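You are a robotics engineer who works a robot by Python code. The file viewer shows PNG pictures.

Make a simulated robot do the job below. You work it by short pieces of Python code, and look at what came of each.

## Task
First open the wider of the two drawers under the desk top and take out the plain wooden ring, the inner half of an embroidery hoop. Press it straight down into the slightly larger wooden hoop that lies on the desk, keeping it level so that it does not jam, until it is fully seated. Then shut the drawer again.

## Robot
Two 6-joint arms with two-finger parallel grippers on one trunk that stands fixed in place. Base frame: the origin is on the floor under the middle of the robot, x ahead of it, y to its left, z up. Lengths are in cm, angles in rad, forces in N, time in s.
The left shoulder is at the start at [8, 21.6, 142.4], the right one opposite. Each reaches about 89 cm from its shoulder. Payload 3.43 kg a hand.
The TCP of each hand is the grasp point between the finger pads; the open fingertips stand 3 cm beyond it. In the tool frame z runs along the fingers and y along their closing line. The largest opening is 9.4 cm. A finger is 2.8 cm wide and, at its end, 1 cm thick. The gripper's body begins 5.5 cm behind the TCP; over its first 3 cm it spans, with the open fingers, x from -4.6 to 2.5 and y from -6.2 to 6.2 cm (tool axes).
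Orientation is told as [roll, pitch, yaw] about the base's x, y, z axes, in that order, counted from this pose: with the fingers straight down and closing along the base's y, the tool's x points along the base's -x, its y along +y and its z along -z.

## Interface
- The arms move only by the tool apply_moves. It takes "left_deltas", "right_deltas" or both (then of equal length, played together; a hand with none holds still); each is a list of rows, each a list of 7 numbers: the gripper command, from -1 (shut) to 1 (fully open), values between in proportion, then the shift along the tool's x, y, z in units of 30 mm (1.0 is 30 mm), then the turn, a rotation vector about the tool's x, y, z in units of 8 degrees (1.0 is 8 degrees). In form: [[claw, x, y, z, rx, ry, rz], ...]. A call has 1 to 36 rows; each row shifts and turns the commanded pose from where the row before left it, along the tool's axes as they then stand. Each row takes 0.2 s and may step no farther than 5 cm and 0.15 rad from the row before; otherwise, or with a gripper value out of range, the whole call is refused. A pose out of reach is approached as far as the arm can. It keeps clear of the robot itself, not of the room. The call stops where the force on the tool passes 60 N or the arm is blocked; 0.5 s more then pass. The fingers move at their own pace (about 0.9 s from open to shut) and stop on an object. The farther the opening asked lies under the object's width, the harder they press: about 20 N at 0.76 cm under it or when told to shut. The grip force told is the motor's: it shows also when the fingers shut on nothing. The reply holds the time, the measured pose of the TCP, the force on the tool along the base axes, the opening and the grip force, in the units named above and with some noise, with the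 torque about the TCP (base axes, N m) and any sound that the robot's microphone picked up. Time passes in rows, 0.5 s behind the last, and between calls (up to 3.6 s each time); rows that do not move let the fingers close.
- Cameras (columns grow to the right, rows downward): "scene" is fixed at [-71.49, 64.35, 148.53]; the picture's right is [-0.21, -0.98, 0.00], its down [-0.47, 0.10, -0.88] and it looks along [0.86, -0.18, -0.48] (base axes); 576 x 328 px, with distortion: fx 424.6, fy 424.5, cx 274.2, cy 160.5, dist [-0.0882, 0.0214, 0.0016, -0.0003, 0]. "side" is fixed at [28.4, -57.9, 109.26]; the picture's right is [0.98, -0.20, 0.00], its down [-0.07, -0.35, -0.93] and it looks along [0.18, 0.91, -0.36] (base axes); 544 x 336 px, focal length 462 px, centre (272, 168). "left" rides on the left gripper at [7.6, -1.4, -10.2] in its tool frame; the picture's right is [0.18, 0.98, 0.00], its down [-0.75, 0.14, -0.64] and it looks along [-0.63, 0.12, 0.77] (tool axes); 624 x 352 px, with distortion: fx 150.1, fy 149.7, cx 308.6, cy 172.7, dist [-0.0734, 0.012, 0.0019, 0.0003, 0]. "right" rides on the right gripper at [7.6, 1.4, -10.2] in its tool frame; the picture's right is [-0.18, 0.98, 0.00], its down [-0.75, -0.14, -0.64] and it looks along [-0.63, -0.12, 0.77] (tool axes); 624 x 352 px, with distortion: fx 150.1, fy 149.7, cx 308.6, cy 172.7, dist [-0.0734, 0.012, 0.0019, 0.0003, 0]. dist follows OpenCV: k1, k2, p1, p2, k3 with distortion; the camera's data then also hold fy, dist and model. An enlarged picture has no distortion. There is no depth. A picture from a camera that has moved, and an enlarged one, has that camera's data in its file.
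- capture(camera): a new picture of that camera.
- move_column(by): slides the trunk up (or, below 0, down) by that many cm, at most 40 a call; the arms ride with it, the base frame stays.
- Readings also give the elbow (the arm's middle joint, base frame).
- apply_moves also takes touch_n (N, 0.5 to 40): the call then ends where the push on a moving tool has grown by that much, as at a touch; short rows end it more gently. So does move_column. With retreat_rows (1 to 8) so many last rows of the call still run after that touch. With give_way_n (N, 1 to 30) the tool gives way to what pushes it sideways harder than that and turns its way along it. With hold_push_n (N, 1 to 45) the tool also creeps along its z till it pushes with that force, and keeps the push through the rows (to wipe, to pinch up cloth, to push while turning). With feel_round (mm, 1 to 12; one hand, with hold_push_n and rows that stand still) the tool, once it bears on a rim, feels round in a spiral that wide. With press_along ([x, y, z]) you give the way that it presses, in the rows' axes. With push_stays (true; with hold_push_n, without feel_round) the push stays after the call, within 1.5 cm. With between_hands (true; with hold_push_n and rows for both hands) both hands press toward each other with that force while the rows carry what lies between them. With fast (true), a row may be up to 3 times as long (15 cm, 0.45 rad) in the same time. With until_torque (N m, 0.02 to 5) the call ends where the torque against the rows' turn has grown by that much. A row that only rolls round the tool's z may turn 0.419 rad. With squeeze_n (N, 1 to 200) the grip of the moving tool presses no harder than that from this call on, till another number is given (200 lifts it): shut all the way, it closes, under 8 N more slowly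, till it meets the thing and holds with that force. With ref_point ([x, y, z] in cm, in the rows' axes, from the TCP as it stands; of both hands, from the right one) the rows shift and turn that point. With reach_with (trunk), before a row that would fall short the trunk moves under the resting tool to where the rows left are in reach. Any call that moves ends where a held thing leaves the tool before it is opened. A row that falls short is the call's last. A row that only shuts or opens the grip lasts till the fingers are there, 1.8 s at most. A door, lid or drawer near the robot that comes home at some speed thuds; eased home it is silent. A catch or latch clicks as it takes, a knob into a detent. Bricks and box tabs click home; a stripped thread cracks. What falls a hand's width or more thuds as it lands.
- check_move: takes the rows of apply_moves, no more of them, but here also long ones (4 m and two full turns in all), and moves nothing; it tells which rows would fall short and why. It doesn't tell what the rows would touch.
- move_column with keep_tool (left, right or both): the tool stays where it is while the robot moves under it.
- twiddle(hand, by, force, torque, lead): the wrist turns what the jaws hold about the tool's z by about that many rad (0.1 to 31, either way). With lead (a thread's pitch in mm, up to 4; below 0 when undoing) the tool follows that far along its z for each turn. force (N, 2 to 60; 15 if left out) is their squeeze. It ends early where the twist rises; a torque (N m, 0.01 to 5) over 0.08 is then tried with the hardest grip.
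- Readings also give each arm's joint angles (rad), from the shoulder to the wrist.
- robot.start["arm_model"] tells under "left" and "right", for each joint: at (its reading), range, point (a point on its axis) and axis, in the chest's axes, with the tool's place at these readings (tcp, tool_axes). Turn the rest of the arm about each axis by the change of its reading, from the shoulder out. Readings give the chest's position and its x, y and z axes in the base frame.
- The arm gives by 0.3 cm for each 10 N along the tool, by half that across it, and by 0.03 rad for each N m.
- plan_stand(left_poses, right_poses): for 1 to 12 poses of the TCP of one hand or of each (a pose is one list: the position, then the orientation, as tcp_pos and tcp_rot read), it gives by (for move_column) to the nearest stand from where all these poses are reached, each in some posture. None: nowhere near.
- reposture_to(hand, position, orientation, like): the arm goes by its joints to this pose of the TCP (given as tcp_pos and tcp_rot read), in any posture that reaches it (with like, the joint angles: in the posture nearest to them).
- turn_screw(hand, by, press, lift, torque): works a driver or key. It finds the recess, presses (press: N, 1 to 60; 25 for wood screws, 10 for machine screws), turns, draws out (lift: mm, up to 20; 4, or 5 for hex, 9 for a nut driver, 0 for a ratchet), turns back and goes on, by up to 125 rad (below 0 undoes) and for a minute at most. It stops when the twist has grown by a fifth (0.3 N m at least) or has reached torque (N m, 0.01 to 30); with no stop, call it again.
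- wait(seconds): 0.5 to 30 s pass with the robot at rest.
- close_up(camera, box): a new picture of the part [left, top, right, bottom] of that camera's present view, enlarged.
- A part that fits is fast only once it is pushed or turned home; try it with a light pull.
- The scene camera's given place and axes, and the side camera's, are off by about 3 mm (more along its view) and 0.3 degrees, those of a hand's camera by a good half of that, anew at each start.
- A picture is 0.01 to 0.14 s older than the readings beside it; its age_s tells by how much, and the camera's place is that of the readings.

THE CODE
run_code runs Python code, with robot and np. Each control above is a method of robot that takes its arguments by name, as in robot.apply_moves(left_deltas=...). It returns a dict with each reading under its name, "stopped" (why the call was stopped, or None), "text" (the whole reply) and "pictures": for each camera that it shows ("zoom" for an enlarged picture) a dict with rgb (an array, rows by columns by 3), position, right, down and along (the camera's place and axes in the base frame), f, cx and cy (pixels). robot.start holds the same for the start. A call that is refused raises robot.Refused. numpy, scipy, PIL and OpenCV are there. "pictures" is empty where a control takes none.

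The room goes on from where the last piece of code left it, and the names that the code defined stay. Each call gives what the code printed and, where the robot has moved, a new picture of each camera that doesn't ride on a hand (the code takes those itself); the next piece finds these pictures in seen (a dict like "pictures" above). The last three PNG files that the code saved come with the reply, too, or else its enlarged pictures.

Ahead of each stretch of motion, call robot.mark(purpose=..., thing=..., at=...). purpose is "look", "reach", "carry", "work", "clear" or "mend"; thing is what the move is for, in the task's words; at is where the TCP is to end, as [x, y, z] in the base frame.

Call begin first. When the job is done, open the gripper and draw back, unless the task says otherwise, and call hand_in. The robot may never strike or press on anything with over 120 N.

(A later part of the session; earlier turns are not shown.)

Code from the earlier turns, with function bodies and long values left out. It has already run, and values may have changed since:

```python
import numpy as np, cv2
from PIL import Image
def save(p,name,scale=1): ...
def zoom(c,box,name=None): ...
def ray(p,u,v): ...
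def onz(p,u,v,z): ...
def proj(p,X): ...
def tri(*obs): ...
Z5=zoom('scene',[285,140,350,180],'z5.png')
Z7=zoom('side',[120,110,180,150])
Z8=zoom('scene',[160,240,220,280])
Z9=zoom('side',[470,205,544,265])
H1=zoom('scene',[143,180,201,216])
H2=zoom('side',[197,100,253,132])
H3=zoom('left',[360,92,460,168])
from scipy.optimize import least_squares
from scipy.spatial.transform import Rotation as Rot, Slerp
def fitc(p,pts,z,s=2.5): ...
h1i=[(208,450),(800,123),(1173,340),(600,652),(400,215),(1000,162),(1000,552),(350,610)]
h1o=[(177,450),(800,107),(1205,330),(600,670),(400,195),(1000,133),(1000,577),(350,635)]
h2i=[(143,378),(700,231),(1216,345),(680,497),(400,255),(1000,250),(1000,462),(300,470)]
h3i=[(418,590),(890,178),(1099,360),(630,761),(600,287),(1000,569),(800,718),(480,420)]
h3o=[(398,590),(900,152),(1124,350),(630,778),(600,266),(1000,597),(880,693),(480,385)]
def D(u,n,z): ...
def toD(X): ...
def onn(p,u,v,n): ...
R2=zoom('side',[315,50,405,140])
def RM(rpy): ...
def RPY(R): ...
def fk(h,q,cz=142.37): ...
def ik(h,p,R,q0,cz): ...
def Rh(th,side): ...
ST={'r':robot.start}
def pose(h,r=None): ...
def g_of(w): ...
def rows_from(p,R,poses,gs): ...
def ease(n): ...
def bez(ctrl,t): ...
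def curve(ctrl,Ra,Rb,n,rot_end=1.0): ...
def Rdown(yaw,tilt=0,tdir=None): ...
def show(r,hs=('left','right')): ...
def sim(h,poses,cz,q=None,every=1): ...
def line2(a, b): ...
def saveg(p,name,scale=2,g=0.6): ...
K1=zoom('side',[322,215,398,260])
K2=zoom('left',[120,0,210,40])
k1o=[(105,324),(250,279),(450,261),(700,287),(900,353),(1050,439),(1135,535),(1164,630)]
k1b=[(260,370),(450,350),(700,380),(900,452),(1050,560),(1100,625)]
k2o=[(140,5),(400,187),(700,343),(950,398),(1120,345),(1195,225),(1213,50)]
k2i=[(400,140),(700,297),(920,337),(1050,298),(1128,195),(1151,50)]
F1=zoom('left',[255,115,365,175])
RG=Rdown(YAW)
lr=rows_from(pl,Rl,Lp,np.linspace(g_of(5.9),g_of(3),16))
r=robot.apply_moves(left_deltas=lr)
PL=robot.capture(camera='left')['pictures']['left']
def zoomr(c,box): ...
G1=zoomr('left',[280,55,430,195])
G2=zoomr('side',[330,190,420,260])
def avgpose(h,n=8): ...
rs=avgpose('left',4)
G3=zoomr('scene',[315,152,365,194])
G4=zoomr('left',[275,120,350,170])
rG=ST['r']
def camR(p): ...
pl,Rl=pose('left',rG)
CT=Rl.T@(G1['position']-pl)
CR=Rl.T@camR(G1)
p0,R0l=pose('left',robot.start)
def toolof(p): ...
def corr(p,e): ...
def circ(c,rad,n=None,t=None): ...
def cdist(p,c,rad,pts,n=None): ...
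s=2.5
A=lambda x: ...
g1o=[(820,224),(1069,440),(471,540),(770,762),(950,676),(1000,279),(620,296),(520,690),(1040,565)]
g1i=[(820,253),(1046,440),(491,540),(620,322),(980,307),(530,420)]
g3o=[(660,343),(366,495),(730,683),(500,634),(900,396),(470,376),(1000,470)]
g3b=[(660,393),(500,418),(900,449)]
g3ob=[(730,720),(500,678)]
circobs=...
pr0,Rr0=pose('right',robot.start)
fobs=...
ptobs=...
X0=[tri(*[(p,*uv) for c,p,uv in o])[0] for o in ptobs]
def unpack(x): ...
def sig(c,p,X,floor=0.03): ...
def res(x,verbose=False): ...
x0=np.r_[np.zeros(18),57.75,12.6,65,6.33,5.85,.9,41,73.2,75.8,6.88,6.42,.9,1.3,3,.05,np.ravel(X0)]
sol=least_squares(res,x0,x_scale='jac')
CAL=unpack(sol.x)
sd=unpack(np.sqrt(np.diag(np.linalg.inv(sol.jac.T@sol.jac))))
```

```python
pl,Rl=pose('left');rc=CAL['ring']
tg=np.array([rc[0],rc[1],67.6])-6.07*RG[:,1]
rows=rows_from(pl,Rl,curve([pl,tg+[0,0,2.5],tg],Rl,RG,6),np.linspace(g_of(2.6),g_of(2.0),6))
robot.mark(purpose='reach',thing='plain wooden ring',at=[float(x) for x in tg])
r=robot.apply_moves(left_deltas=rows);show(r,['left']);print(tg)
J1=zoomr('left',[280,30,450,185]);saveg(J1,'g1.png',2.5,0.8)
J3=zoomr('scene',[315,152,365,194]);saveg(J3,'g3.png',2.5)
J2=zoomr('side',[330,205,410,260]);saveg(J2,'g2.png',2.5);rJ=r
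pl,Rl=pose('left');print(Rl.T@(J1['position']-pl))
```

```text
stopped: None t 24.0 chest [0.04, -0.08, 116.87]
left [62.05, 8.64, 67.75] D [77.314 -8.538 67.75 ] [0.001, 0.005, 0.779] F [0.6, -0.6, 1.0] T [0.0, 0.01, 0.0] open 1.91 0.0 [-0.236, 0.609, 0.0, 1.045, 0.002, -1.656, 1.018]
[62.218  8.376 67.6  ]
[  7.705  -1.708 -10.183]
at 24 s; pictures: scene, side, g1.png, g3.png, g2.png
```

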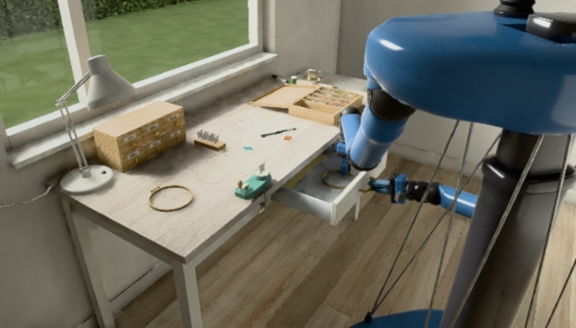

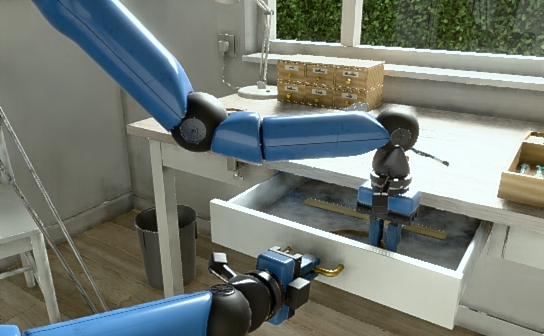

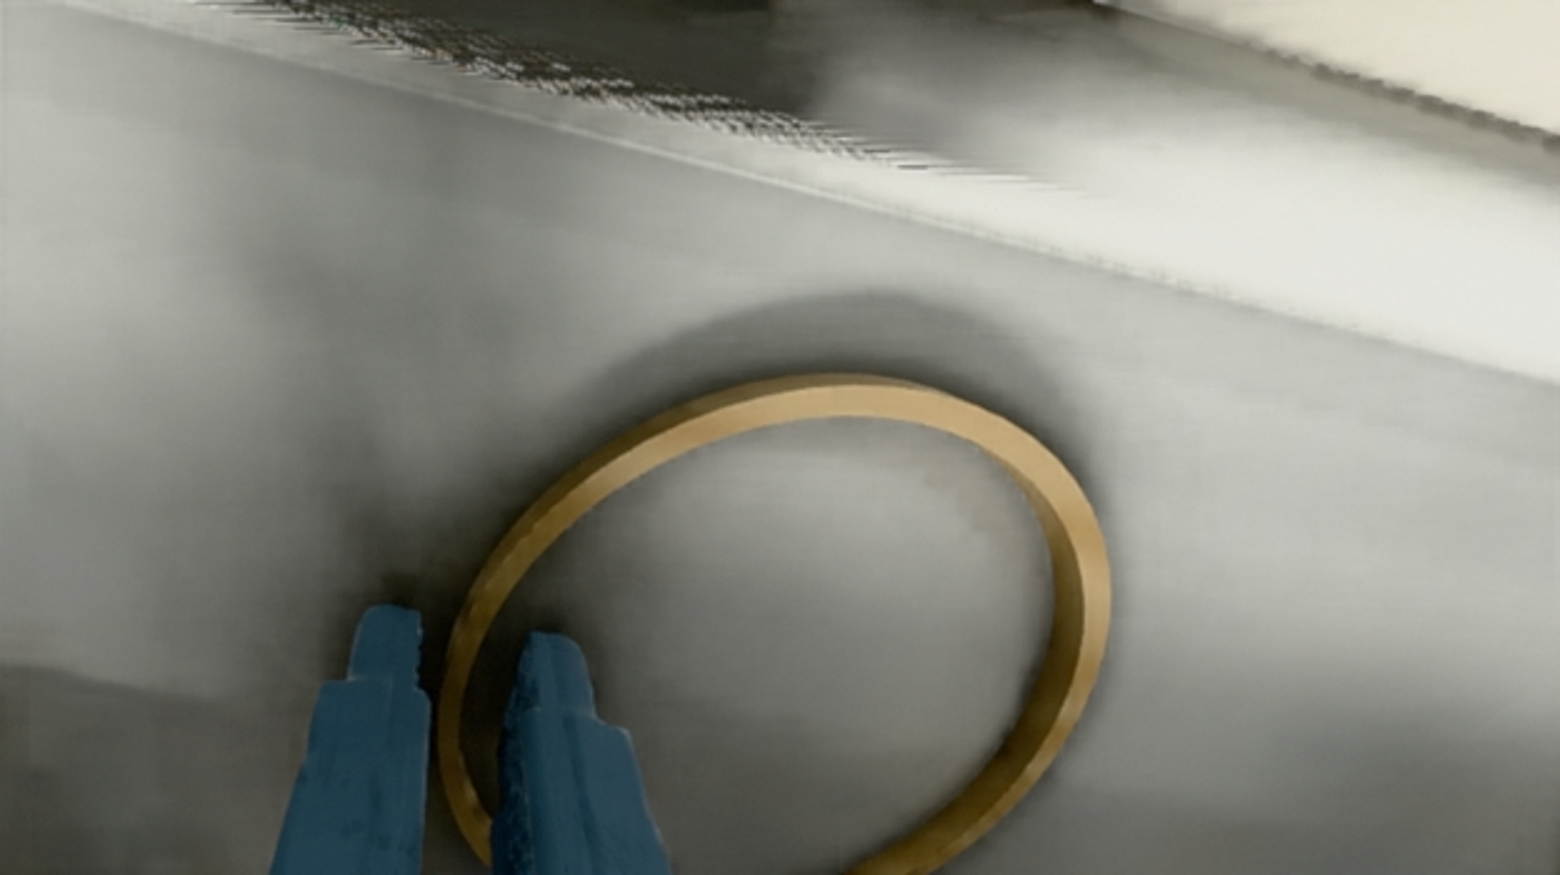

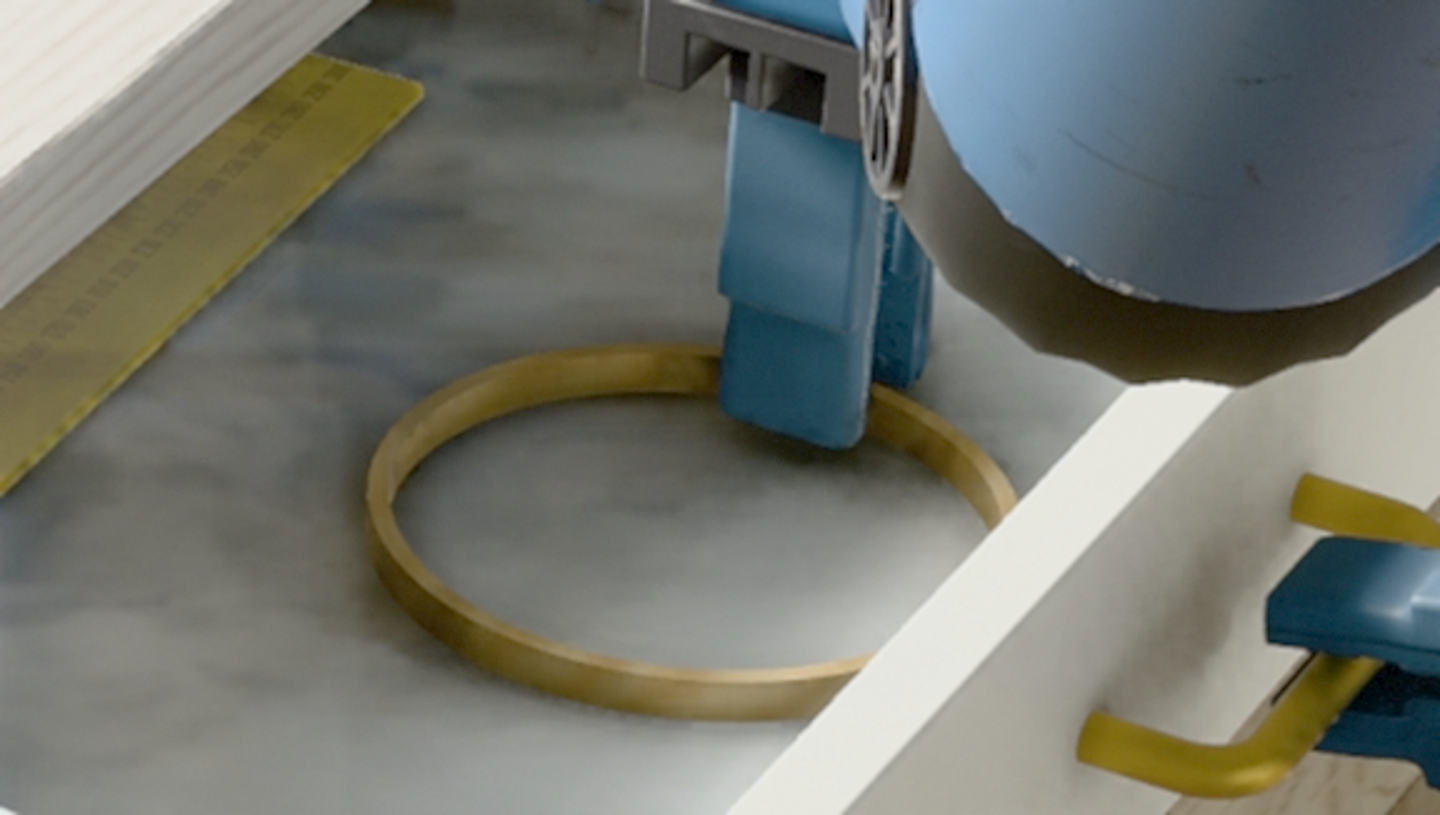

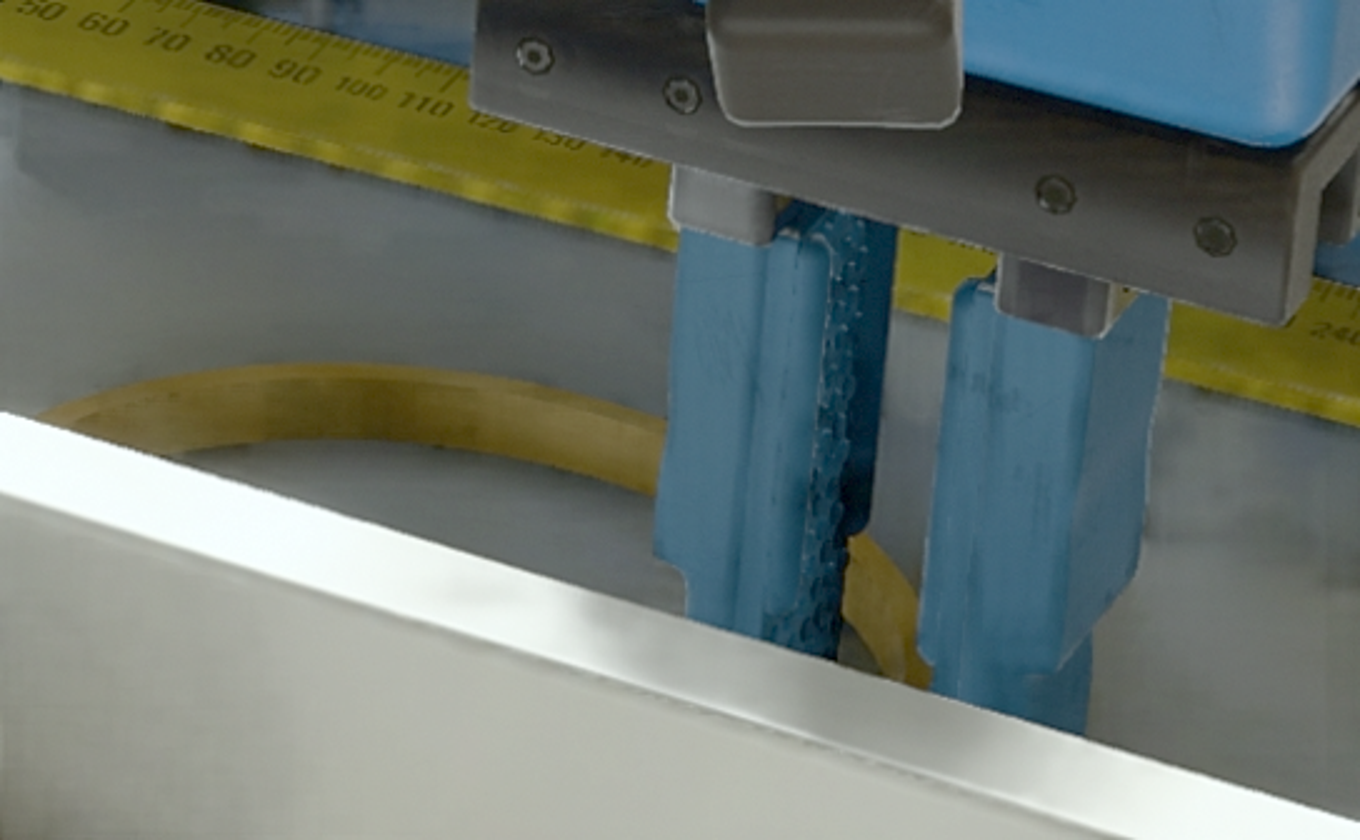

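```python
CT=np.array([7.6,-1.44,-10.2])
from scipy.ndimage import map_coordinates, gaussian_filter
def edges(p,c,rad,n=None,w=3,t=None,sign=0,ch='L',thr=3):
    t=np.linspace(0,2*np.pi,120,endpoint=False) if t is None else t
    Q=proj(p,circ(c,rad,n,t));Q2=proj(p,circ(c,rad,n,t+1e-3));Qo=proj(p,circ(c,rad+.1,n,t))
    T=Q2-Q;T/=np.linalg.norm(T,axis=1)[:,None];Nn=np.stack([T[:,1],-T[:,0]],1);Nn*=np.sign(((Qo-Q)*Nn).sum(1))[:,None]
    rgb=p['rgb'].astype(float);im=rgb.mean(2) if ch=='L' else (rgb[...,0]-rgb[...,2])
    im=gaussian_filter(im,.6);ss=np.arange(-w,w+.01,.1);out=[];tt=[]
    for q,nn,ti in zip(Q,Nn,t):
        if not(w+1<q[0]<im.shape[1]-w-1 and w+1<q[1]<im.shape[0]-w-1): continue
        xy=q[None]+ss[:,None]*nn[None]-.5
        g=np.gradient(map_coordinates(im,[xy[:,1],xy[:,0]],order=3,prefilter=False),ss);g=np.abs(g) if sign==0 else g*sign
        i=g.argmax()
        if g[i]>thr and 0<i<len(ss)-1: out.append(q+ss[i]*nn);tt.append(ti)
    return np.array(out),np.array(tt)
def overlay(p,curves,name,s=2.5,pts=None,g=0.8):
    im=cv2.resize((255*(p['rgb']/255.)**g).astype(np.uint8),None,fx=s,fy=s,interpolation=cv2.INTER_CUBIC)
    for X,col in curves:
        for q in proj(p,X)[::6]: cv2.circle(im,(int(q[0]*s),int(q[1]*s)),1,col,-1)
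    if pts is not None:
        for q in pts: cv2.circle(im,(int(q[0]*s),int(q[1]*s)),2,(255,0,255),-1)
    Image.fromarray(im).save(name)
j1o=[(850,384),(1111,590),(439,725),(1000,417),(1040,780),(620,455),(940,866),(470,843)]
j1i=[(850,416),(1083,595),(620,490),(980,445),(500,610)]
circobs+= [('left',J1,'ring','o',0,A(j1o)),('left',J1,'ring','i',0,A(j1i))]
fobs=[(c,p,(toolof(p) if c=='left' else (toolof(G1) if p is G2 else tp)),w,sg,uv) for c,p,tp,w,sg,uv in fobs]
sol=least_squares(res,sol.x,x_scale='jac');print(np.std(sol.fun));CAL=unpack(sol.x);sd=unpack(np.sqrt(np.diag(np.linalg.inv(sol.jac.T@sol.jac))))
for k in ['left','ring','hoop','fing']: print(k,CAL[k],'+-',sd[k])
tp,tR=toolof(J1);print(tp,RPY(tR),'ring in tool',tR.T@(CAL['ring'][:3]-tp))
for p,o,i in [(G1,g1o,g1i),(J1,j1o,j1i)]:
    pc=corr(p,CAL['left']);g=CAL['ring']
    f=least_squares(lambda x:np.r_[cdist(pc,x,g[3],A(o)),cdist(pc,x,g[4],A(i))],g[:3]);print(f.x,f.fun.std())
print(toolof(G1)[0],RPY(toolof(G1)[1]),fk('left',rG['left_joint angles'],116.87)[0],fk('left',rJ['left_joint angles'],116.87)[0])
```

```text
0.502121516602918
left [-0.032 -0.081  0.185 -0.    -0.001 -0.004] +- [0.03  0.047 0.076 0.002 0.002 0.001]
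ring [57.893 12.621 65.045  6.383  5.945  0.884] +- [0.026 0.036 0.087 0.016 0.017 0.022]
hoop [40.976 73.491 75.83   6.858  6.425  0.9  ] +- [0.078 0.099 0.135 0.023 0.02  0.03 ]
fing [1.371 2.989 0.099] +- [0.011 0.077 0.013]
[62.186  8.386 67.75 ] [-0.     0.003  0.78 ] ring in tool [0.067 6.031 2.702]
[57.898 12.605 65.072] 0.4451744806228785
[57.894 12.626 65.04 ] 0.37777354430711363
[61.997  8.014 72.413] [ 0.    -0.007  0.779] [61.963  8.145 72.499] [62.106  8.497 67.744]
at 24 s; pictures: none, as the robot has not moved
```

```python
robot.mark(purpose='reach',thing='plain wooden ring',at=[62.2,8.38,67.55])
r=robot.apply_moves(left_deltas=[[g_of(2.0),0,0,0.2/3,0,0,0],[-1,0,0,0,0,0,0]]);show(r,['left'])
J4=zoomr('left',[280,50,450,195]);saveg(J4,'g1.png',2.5,0.8)
J5=zoomr('scene',[315,152,365,194]);saveg(J5,'g3.png',2.5)
print(toolof(J4)[0],RPY(toolof(J4)[1]))
```

```text
stopped: None t 24.9 chest [0.04, -0.08, 116.87]
left [62.19, 8.5, 67.5] D [77.512 -8.537 67.5  ] [0.001, 0.005, 0.779] F [-0.7, 0.3, 0.1] T [0.0, -0.01, -0.01] open 0.43 19.7 [-0.236, 0.609, 0.0, 1.038, 0.002, -1.649, 1.018]
[62.19   8.461 67.616] [0.    0.002 0.781]
at 25 s; pictures: scene, side, g1.png, g3.png
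```

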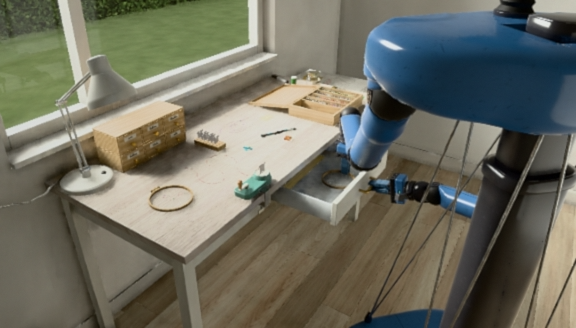

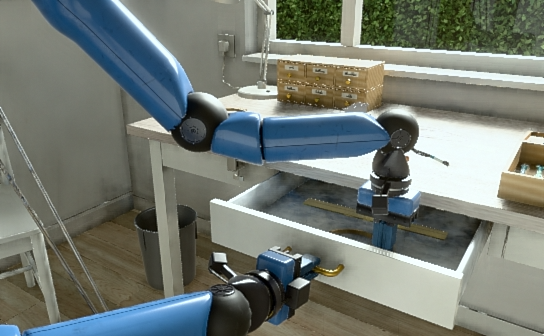

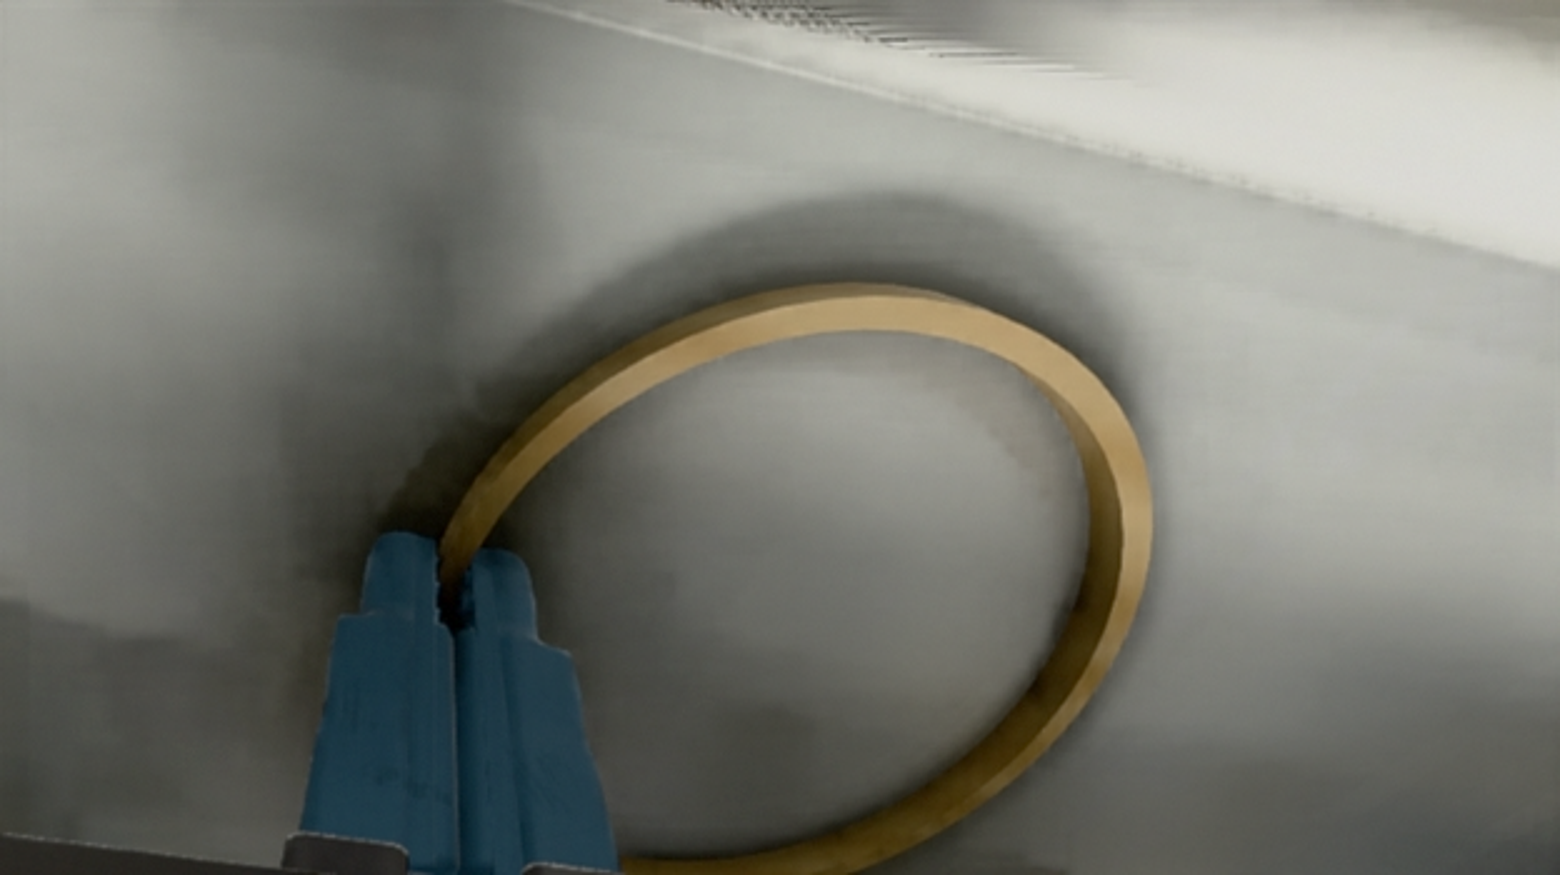

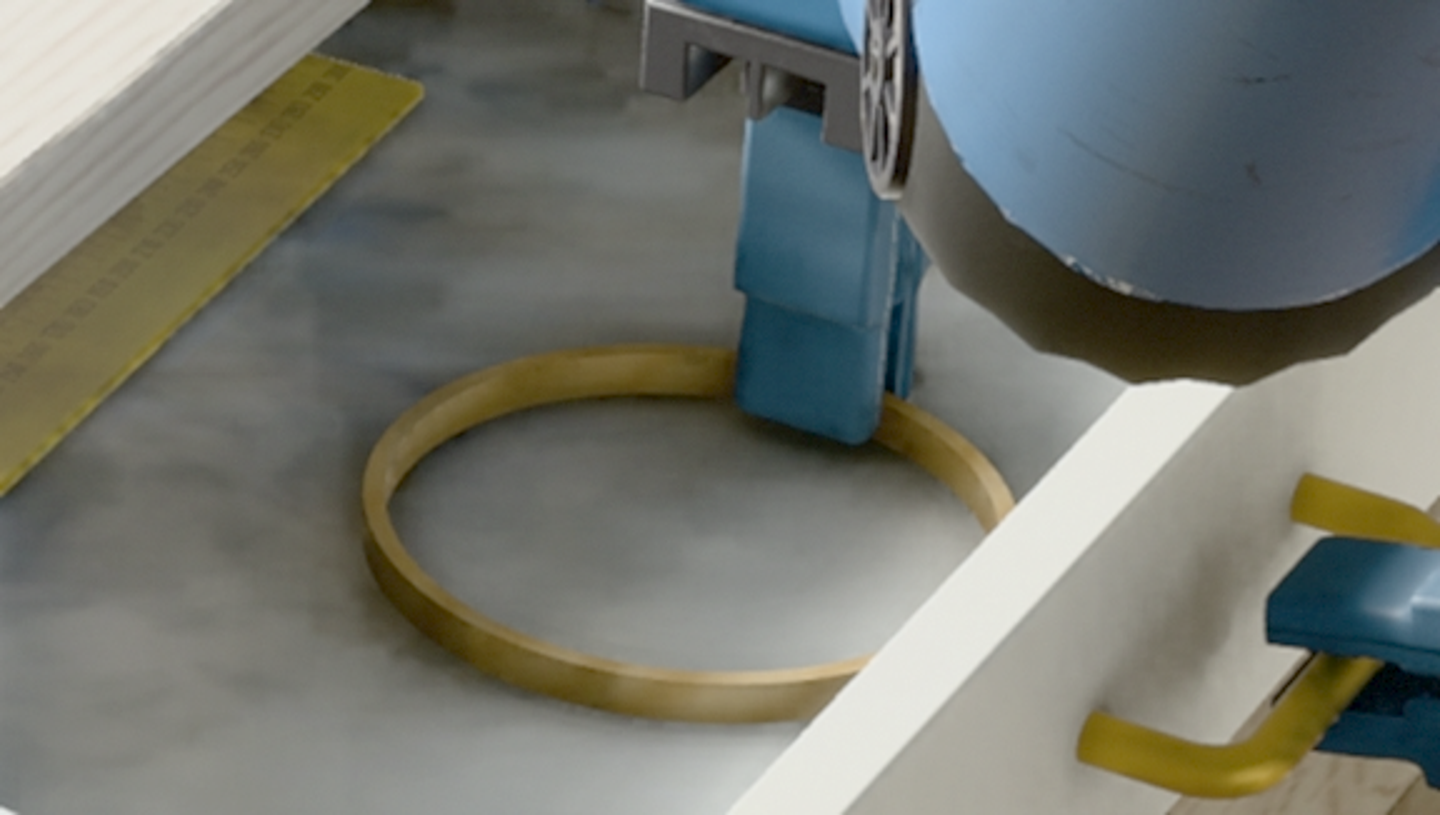

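```python
def ringfit(p,c0,n0=(0,0),ro=None,ri=None,free_n=True,w=(3,1.5),to=None,ti=None,name=None):
    ro=ro or CAL['ring'][3];ri=ri or CAL['ring'][4]
    x=np.r_[c0,n0]
    for ww in w:
        eo,_=edges(p,x[:3],ro,x[3:],ww,to,sign=-1);ei,_=edges(p,x[:3],ri,x[3:],ww,ti,sign=1)
        f=least_squares(lambda y:np.r_[cdist(p,y[:3],ro,eo,y[3:]) if len(eo) else [],cdist(p,y[:3],ri,ei,y[3:]) if len(ei) else [],(y[3:]-n0)*(0 if free_n else 1e5)],x,loss='soft_l1',f_scale=.3);x=f.x
    if name: overlay(p,[(circ(x[:3],ro,x[3:]),(255,0,0)),(circ(x[:3],ri,x[3:]),(0,0,255))],name,pts=list(eo)+list(ei))
    return x,len(eo),len(ei),round(float(np.median(np.abs(f.fun))),2)
tp,tR=toolof(J4);fit0=ringfit(corr(J4,CAL['left']),tp+tR@[0.05,6.05,2.57]);print(fit0,tR.T@(fit0[0][:3]-tp))
tg=D(78.3,-8.7,79.8)
Lp=curve([tp,tp+[0,0,6],tg],tR,RG,9);sim('left',Lp,116.87,every=4)
robot.mark(purpose='carry',thing='plain wooden ring',at=[45.25,69.2,79.4])
r=robot.apply_moves(left_deltas=rows_from(tp,tR,Lp,[-1]*9));show(r,['left'])
L1=zoomr('left',[280,50,450,195]);tp,tR=toolof(L1);print(tp,RPY(tR))
fit1=ringfit(corr(L1,CAL['left']),tp+tR@[0.05,6.05,2.57],name='g1.png');print(fit1,tR.T@(fit1[0][:3]-tp))
L2=zoomr('side',[320,145,410,205]);saveg(L2,'g2.png',2.5,1)
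```

```text
(array([57.858, 12.814, 65.121,  0.002, -0.002]), 62, 67, 0.27) [0.008 6.141 2.496]
0 [77.543 -8.565 68.351] [-0.236  0.611  0.     1.06   0.002 -1.673  1.018] 0.0 elb [ 50.335 -25.298  89.348] wr [77.546 -8.528 88.851]
4 [77.79  -8.609 74.557] [-0.24   0.633  0.     1.216  0.001 -1.85   1.021] 0.0 elb [ 50.883 -25.053  89.874] wr [77.791 -8.591 95.057]
8 [78.3 -8.7 79.8] [-0.246  0.683  0.     1.296  0.    -1.979  1.028] 0.0 elb [ 52.08  -24.511  91.114] wr [ 78.299  -8.698 100.3  ]
stopped: None t 27.1 chest [0.04, -0.07, 116.87]
left [62.49, 7.93, 79.65] D [78.128 -8.726 79.65 ] [0.0, 0.004, 0.789] F [0.1, 0.0, 1.0] T [-0.02, 0.01, 0.0] open 0.43 19.8 [-0.244, 0.677, 0.0, 1.307, 0.002, -1.984, 1.035]
[62.447  7.814 79.75 ] [0.001 0.001 0.789]
(array([58.088, 12.14 , 77.253,  0.004,  0.   ]), 63, 62, 0.16) [-0.002  6.139  2.503]
at 27 s; pictures: scene, side, g1.png, g2.png
```

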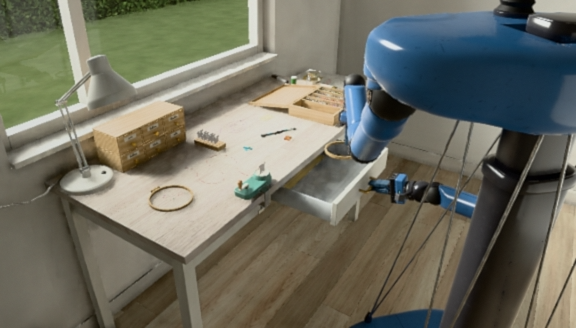

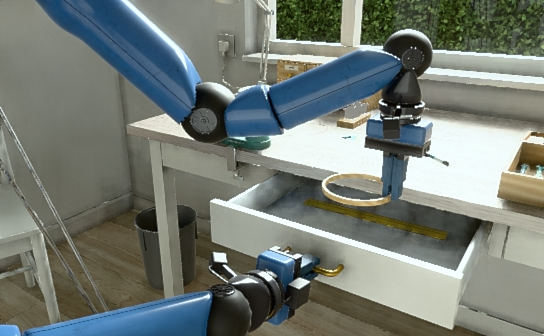

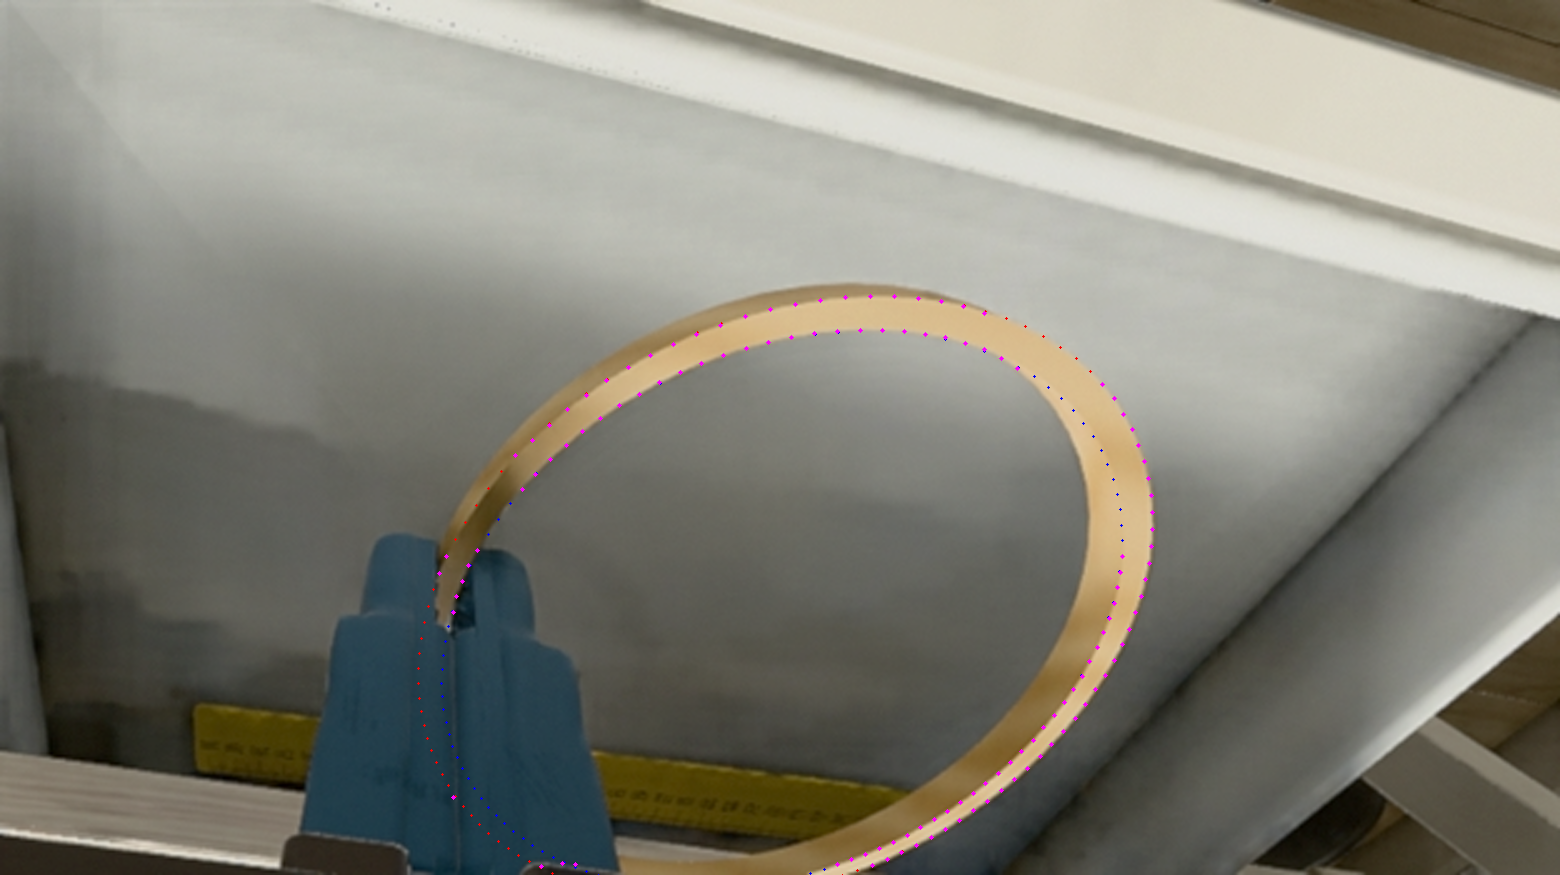

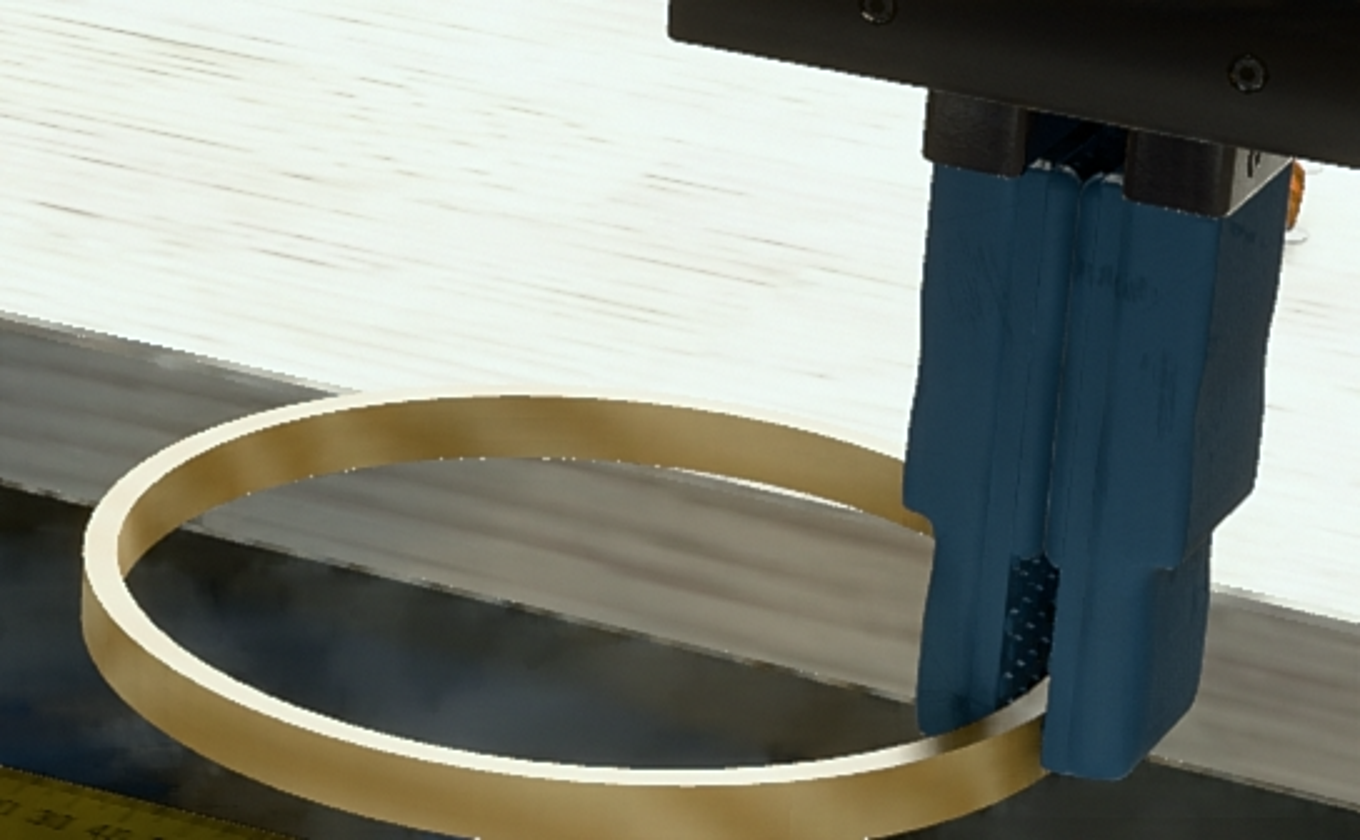

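```python
RT=np.array([0,6.14,2.50])
hc=CAL['hoop'][:3];tg=hc+[0,0,0.9+2.0]-RG@RT;print(tg)
sh=np.array([8,21.5]);pol=lambda p:(np.linalg.norm(p[:2]-sh),np.arctan2(p[1]-sh[1],p[0]-sh[0]))
(r0,a0),(r1,a1)=pol(tp),pol(tg);sl=Slerp([0,1],Rot.from_matrix([tR,RG]));Lp=[]
for t in ease(28):
    rr_,aa,zz=bez([(r0,a0,tp[2]),(62,a0+.05,86.5),(61,(a0+a1)/2,85),(r1,a1,86),(r1,a1,tg[2])],t)
    Lp.append((np.r_[sh+rr_*np.array([np.cos(aa),np.sin(aa)]),zz],sl(t).as_matrix()))
sim('left',Lp,116.87,every=3);rows=rows_from(tp,tR,Lp,[-1]*28);print(np.linalg.norm(np.array(rows)[:,1:4],axis=1).max()*3)
ck=robot.check_move(left_deltas=rows)['text'];print(ck)
if 'every row' in ck:
    robot.mark(purpose='carry',thing='plain wooden ring',at=[float(tg[0]),float(tg[1]),79.3])
    r=robot.apply_moves(left_deltas=rows);show(r)
    M1=zoomr('left',[280,55,450,210]);saveg(M1,'g1.png',2.5,.8);tp,tR=toolof(M1);print(tp,RPY(tR))
    M2=zoomr('side',[195,92,259,132]);saveg(M2,'g2.png',2.5,1)
    M3=zoomr('scene',[141,174,205,216]);saveg(M3,'g3.png',2.5,1)
```

```text
[45.303 69.134 81.23 ]
0 [78.366 -8.488 80.143] [-0.243  0.692  0.     1.29   0.001 -1.984  1.032] 0.0 elb [ 52.238 -24.329  91.345] wr [ 78.383  -8.457 100.643]
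3 [78.514 -6.121 81.733] [-0.21   0.748  0.     1.236  0.001 -1.986  0.998] 0.0 elb [ 52.952 -22.82   92.86 ] wr [ 78.53   -6.092 102.233]
6 [76.546 -0.973 83.352] [-0.119  0.808  0.     1.174  0.001 -1.984  0.907] 0.0 elb [ 52.589 -19.939  94.546] wr [ 76.56   -0.947 103.852]
9 [70.645  6.788 84.497] [ 0.044  0.852  0.     1.126  0.    -1.979  0.743] 0.0 elb [ 50.043 -15.834  95.819] wr [ 70.657   6.81  104.997]
12 [60.202 14.928 85.019] [ 0.263  0.872  0.     1.104  0.    -1.977  0.523] 0.0 elb [ 44.998 -11.655  96.417] wr [ 60.211  14.946 105.519]
15 [47.079 20.549 84.967] [ 0.498  0.873  0.     1.1   -0.    -1.974  0.287] 0.0 elb [38.49  -8.875 96.441] wr [ 47.085  20.563 105.467]
18 [34.976 22.657 84.413] [ 0.701  0.863  0.     1.102 -0.    -1.965  0.083] 0.0 elb [32.478 -7.971 96.143] wr [ 34.979  22.668 104.913]
21 [26.862 22.652 83.434] [ 0.835  0.849  0.     1.097 -0.    -1.947 -0.052] 0.0 elb [28.486 -8.198 95.738] wr [ 26.863  22.658 103.934]
24 [23.263 22.296 82.231] [ 0.894  0.836  0.     1.083 -0.    -1.92  -0.112] 0.0 elb [26.75  -8.612 95.366] wr [ 23.263  22.3   102.731]
27 [22.588 22.205 81.23 ] [ 0.906  0.828  0.     1.067 -0.    -1.895 -0.124] 0.0 elb [26.443 -8.831 95.121] wr [ 22.587  22.207 101.73 ]
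4.809984221752592
every row is in reach
stopped: None t 33.0 chest [0.03, -0.07, 116.87]
left [45.57, 69.21, 81.26] D [22.723 22.448 81.26 ] [0.0, 0.001, 0.781] F [-0.3, 0.0, 0.9] T [0.01, -0.01, 0.05] open 0.43 19.5 [0.904, 0.838, 0.0, 1.047, 0.0, -1.887, -0.122]
right [45.7, 2.6, 67.88] D [ 70.079 -24.395  67.88 ] [1.368, -0.004, -0.794] F [3.5, -2.9, 0.2] T [-0.15, -0.12, -0.39] open 0.99 20.0 [-0.41, -0.246, 0.0, 1.653, 1.431, -0.36, 0.068]
[45.662 69.226 81.211] [0.    0.001 0.781]
at 33 s; pictures: scene, side, g1.png, g2.png, g3.png
```

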